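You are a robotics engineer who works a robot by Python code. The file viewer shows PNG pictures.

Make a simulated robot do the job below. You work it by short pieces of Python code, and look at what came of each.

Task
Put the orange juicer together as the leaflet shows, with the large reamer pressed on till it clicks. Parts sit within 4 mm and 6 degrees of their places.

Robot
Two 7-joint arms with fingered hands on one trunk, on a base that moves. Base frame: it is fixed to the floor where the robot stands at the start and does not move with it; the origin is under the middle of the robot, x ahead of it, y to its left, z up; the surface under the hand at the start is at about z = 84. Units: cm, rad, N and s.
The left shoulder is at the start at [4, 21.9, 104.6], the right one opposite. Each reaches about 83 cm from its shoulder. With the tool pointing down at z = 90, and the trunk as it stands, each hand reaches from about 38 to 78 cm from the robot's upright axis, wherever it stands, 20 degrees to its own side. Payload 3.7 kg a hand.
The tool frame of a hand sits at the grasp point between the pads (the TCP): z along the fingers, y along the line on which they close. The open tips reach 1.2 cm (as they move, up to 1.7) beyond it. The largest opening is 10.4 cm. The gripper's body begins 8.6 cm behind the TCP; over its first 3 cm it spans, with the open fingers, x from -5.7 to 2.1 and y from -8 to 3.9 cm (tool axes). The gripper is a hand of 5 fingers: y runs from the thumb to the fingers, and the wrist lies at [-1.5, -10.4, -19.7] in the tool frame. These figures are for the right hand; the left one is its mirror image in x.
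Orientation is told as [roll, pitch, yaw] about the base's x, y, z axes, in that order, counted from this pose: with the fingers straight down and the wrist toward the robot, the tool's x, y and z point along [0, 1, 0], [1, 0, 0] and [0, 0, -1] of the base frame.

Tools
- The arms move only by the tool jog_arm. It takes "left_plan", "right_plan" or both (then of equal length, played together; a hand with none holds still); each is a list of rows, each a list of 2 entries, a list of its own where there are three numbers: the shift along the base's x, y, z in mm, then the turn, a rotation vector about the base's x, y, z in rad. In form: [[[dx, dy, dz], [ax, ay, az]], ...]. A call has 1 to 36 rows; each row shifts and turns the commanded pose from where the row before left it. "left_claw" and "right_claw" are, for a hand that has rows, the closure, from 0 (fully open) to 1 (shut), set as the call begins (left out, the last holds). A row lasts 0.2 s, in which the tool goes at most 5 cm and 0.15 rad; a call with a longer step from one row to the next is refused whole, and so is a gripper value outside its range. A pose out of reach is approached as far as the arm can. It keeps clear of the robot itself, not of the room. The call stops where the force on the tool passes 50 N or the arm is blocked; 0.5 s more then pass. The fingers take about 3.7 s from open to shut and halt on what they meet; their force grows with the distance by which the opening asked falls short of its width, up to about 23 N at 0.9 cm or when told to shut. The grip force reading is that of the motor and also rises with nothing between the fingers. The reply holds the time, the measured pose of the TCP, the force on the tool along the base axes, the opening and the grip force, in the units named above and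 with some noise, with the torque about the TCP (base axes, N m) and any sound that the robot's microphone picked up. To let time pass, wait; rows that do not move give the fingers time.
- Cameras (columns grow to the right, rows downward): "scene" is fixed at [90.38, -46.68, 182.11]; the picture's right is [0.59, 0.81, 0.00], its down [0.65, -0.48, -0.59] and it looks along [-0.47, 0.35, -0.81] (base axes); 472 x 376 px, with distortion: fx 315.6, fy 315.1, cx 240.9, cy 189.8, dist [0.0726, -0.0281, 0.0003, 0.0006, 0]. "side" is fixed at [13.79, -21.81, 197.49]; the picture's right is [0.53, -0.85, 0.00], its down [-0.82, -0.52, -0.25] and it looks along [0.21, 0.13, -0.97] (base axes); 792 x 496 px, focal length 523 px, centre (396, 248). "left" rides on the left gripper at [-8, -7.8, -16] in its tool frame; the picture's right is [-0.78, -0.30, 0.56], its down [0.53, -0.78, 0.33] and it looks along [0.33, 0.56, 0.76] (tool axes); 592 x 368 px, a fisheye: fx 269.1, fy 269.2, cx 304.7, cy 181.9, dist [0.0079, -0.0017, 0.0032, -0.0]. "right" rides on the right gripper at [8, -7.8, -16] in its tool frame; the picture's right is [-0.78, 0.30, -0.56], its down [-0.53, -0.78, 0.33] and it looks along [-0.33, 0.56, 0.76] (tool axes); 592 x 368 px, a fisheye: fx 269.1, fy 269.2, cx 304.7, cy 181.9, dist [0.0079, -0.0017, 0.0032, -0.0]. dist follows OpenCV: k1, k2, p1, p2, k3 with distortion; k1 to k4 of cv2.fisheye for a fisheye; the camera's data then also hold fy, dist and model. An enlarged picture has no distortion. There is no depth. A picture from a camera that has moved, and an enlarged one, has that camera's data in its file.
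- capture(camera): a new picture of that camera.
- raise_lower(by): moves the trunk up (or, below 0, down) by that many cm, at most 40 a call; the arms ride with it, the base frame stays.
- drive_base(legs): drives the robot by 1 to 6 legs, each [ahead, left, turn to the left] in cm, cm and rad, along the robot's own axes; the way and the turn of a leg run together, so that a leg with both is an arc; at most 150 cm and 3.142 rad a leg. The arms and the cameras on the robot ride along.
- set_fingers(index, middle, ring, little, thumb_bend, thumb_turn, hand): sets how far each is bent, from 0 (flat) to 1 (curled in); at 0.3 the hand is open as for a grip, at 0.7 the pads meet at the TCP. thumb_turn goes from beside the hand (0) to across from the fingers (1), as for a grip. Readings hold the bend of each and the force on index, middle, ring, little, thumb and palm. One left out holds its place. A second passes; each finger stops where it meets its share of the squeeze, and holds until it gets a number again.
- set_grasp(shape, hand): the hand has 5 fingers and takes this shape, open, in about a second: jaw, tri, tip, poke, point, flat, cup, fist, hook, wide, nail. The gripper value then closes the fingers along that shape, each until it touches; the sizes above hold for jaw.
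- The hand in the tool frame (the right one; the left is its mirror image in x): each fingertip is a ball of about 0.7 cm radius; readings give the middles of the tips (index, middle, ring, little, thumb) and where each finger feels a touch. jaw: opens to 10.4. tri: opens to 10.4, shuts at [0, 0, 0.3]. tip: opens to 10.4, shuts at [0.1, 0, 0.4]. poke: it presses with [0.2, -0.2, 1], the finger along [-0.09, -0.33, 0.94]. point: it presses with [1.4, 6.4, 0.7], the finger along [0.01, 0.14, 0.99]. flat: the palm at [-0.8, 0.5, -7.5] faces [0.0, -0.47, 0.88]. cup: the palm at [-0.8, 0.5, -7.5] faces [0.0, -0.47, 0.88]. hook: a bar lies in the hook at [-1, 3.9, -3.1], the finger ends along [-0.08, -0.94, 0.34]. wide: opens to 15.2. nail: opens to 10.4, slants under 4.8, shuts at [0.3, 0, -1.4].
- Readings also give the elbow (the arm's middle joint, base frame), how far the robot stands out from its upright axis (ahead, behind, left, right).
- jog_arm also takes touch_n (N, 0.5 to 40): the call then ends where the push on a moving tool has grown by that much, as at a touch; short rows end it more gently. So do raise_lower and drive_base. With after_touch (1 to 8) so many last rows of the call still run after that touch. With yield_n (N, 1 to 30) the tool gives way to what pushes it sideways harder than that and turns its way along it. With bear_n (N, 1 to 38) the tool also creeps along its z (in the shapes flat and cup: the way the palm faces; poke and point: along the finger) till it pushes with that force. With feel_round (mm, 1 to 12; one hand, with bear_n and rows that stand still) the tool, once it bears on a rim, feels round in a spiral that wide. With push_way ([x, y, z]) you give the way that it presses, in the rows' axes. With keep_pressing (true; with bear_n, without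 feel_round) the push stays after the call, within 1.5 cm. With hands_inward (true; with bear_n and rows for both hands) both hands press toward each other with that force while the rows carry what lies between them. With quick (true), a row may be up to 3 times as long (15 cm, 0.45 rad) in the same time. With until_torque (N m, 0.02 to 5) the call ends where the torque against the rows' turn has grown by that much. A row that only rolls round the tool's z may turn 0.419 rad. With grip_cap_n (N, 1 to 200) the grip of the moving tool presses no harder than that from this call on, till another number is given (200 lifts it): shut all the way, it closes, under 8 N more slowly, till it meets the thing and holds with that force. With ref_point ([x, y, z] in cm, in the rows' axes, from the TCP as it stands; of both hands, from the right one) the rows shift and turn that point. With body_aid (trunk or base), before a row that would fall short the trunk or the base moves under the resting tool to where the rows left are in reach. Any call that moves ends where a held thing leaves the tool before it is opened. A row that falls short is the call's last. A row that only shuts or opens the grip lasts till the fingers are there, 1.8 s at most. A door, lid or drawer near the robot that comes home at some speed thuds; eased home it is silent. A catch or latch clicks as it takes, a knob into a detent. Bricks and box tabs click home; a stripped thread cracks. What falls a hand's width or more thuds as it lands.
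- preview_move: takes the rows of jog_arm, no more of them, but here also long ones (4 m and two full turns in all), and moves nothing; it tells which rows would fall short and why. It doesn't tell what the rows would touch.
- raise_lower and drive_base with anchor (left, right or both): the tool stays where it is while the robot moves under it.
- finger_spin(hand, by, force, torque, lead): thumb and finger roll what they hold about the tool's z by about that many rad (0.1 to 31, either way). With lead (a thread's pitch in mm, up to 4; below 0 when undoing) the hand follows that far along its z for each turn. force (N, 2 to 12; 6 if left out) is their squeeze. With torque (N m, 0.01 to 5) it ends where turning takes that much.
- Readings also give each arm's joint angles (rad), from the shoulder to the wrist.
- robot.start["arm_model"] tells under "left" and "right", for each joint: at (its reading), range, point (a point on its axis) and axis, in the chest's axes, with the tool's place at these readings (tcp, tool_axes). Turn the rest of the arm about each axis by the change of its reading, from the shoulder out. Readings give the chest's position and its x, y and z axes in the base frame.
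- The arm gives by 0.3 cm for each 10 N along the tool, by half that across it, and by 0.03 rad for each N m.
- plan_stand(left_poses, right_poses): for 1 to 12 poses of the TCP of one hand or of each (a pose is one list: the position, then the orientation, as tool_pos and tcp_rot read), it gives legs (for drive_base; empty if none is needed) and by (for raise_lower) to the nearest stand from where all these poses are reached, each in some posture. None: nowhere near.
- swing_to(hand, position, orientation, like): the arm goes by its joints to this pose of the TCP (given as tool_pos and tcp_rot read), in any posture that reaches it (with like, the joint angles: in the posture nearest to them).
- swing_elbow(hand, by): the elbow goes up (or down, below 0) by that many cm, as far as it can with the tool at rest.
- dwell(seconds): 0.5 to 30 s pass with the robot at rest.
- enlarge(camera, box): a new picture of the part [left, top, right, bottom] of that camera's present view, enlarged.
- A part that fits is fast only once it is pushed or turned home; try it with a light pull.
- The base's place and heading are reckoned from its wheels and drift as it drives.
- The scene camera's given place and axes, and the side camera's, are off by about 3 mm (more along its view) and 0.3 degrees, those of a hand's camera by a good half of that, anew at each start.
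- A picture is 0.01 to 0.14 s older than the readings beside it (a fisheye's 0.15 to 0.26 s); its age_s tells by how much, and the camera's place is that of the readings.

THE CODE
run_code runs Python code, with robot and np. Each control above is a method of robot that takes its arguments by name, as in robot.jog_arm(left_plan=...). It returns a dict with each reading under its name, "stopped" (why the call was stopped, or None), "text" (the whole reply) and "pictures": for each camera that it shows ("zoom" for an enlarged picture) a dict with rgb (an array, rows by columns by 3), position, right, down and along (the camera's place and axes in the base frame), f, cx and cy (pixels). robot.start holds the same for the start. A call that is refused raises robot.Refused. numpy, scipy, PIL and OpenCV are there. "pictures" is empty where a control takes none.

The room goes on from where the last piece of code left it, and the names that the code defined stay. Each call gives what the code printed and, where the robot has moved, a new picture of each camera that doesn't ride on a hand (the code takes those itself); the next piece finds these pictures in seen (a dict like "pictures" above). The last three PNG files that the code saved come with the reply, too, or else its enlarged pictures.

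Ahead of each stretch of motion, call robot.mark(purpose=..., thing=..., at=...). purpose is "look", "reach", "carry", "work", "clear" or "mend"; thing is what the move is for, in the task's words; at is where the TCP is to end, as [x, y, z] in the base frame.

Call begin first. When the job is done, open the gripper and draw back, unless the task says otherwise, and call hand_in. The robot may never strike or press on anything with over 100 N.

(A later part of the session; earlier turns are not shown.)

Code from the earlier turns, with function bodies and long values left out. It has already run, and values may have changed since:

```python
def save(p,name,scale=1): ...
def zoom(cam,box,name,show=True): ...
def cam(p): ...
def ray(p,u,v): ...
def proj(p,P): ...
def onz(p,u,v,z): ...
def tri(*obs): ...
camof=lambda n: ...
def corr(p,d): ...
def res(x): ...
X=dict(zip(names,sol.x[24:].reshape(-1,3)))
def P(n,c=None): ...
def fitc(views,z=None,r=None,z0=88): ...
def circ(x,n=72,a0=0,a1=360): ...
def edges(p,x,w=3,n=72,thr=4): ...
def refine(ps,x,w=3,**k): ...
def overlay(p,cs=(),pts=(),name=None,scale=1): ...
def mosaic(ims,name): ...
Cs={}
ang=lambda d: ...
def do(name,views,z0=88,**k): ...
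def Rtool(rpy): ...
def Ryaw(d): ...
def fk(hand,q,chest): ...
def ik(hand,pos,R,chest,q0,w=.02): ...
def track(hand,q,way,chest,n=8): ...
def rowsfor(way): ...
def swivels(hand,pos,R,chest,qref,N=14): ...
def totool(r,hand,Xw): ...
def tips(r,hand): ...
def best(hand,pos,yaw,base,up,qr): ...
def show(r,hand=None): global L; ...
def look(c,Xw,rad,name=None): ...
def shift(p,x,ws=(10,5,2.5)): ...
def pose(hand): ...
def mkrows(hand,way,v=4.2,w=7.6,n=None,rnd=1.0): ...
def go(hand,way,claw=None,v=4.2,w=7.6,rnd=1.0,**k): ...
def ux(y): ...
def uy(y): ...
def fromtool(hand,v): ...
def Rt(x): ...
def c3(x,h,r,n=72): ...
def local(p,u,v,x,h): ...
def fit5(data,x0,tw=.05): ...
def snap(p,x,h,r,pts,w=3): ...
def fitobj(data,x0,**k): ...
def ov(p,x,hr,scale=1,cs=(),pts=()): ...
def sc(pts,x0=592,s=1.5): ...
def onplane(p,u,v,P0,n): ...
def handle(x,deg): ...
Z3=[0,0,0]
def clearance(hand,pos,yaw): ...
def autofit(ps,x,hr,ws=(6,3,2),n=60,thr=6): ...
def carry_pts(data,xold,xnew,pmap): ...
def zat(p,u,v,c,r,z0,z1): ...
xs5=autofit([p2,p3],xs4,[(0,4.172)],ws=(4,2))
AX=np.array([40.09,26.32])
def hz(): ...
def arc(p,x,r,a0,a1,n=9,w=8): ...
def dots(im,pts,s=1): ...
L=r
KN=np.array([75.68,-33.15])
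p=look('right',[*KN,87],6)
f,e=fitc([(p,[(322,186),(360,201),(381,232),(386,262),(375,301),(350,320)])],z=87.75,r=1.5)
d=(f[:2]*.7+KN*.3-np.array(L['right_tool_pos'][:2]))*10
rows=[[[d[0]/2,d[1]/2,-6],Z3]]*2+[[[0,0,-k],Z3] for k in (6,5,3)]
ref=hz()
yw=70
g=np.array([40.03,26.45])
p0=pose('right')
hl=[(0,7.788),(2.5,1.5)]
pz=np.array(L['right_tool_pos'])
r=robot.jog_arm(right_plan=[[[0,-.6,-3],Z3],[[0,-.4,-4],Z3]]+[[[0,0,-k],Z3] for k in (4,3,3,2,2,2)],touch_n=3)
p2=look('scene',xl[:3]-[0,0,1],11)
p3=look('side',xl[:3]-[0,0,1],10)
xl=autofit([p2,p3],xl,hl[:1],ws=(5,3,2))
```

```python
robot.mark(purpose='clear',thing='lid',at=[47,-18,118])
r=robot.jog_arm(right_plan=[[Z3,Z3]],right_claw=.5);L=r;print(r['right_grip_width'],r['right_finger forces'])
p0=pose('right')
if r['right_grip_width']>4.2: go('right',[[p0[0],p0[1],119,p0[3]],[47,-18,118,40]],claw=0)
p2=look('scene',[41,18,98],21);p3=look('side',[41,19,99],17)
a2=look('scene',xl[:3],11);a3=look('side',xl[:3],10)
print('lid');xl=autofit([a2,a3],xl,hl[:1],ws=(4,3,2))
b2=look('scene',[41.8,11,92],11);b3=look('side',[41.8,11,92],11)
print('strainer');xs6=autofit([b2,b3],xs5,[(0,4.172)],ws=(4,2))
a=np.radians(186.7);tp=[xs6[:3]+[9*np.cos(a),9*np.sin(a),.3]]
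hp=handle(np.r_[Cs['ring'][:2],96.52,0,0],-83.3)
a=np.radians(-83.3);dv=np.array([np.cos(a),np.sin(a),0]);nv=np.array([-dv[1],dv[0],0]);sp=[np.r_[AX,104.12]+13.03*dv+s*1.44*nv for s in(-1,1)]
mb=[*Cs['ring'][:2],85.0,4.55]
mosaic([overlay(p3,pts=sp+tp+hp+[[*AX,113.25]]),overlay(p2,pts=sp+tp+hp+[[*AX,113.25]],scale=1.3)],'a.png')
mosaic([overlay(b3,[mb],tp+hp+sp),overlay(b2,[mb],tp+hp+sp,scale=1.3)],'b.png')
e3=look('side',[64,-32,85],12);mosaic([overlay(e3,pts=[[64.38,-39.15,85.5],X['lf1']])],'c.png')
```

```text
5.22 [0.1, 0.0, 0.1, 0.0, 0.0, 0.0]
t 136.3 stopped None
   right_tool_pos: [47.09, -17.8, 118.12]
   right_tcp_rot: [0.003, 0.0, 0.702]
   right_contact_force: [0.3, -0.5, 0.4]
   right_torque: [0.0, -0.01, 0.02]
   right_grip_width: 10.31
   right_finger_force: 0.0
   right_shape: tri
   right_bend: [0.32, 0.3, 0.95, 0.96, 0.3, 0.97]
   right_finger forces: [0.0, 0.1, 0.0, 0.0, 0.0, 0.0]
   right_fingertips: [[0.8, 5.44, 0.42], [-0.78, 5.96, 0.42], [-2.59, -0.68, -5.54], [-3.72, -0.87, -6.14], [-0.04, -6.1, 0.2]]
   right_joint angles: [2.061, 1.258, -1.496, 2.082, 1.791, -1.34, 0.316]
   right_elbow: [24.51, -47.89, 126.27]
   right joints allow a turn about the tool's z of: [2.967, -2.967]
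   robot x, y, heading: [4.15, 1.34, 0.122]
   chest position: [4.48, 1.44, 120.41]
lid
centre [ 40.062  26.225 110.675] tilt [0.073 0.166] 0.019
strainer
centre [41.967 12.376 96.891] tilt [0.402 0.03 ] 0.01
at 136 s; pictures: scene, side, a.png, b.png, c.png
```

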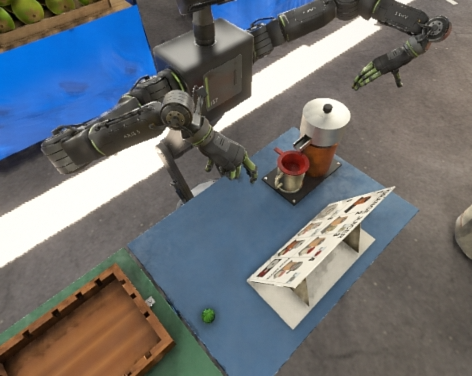

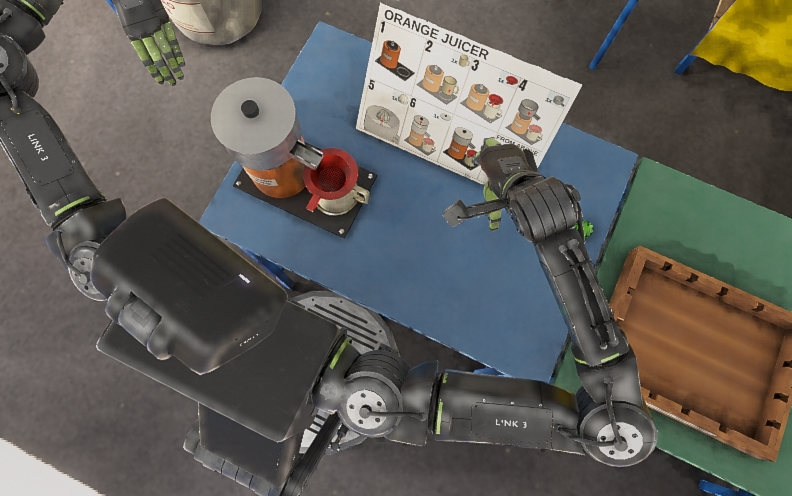

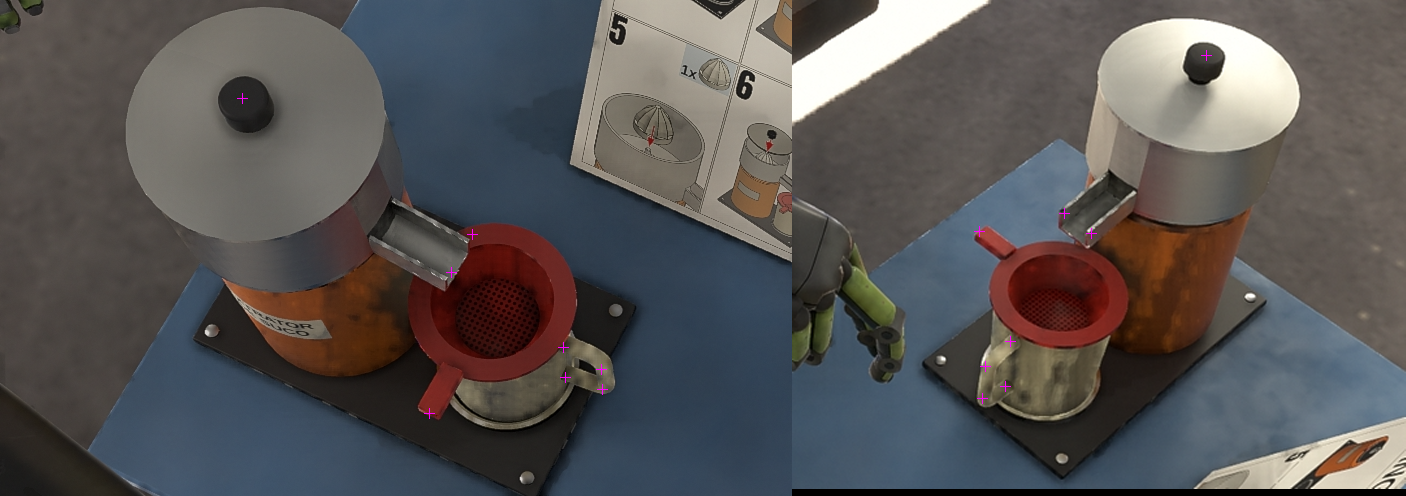

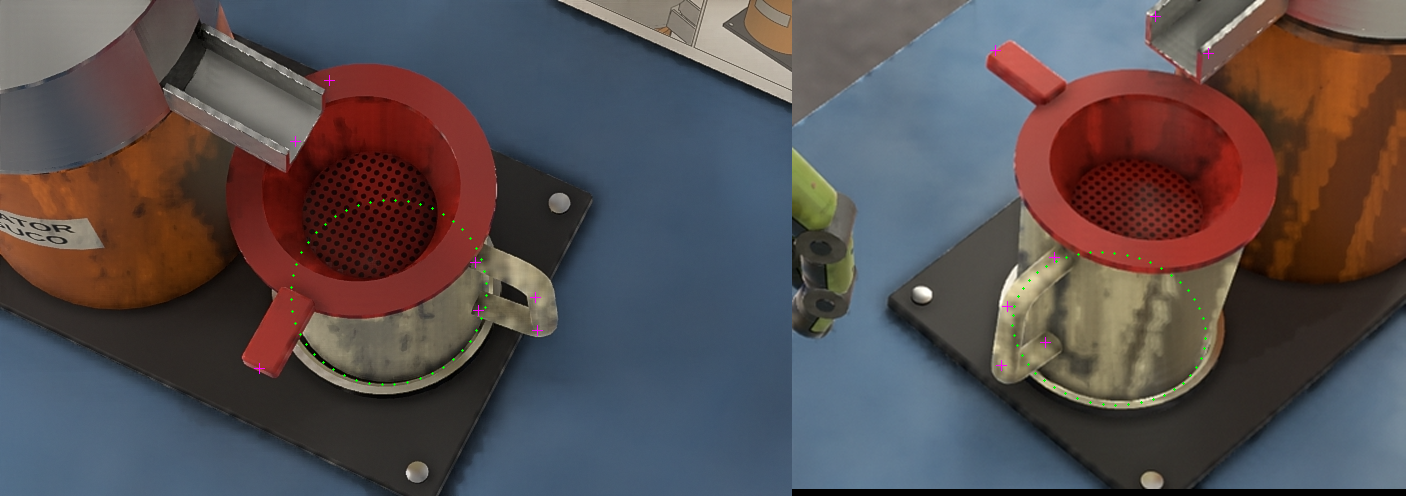

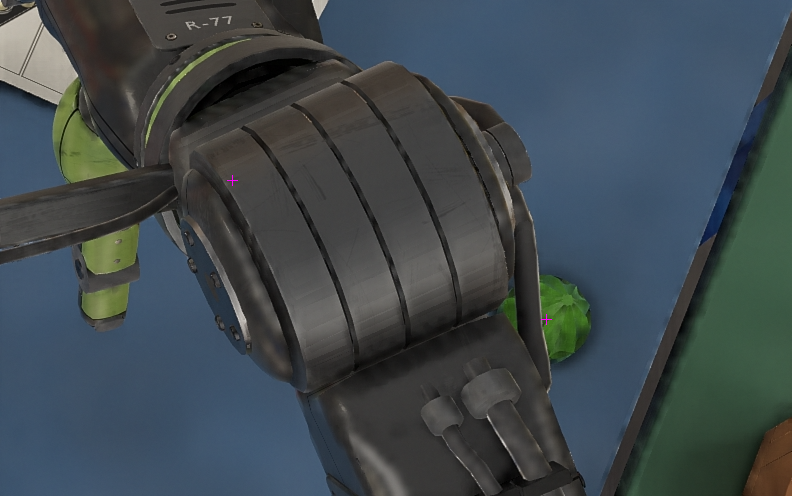

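Request:
hand_in()

```text
Handed in.
```

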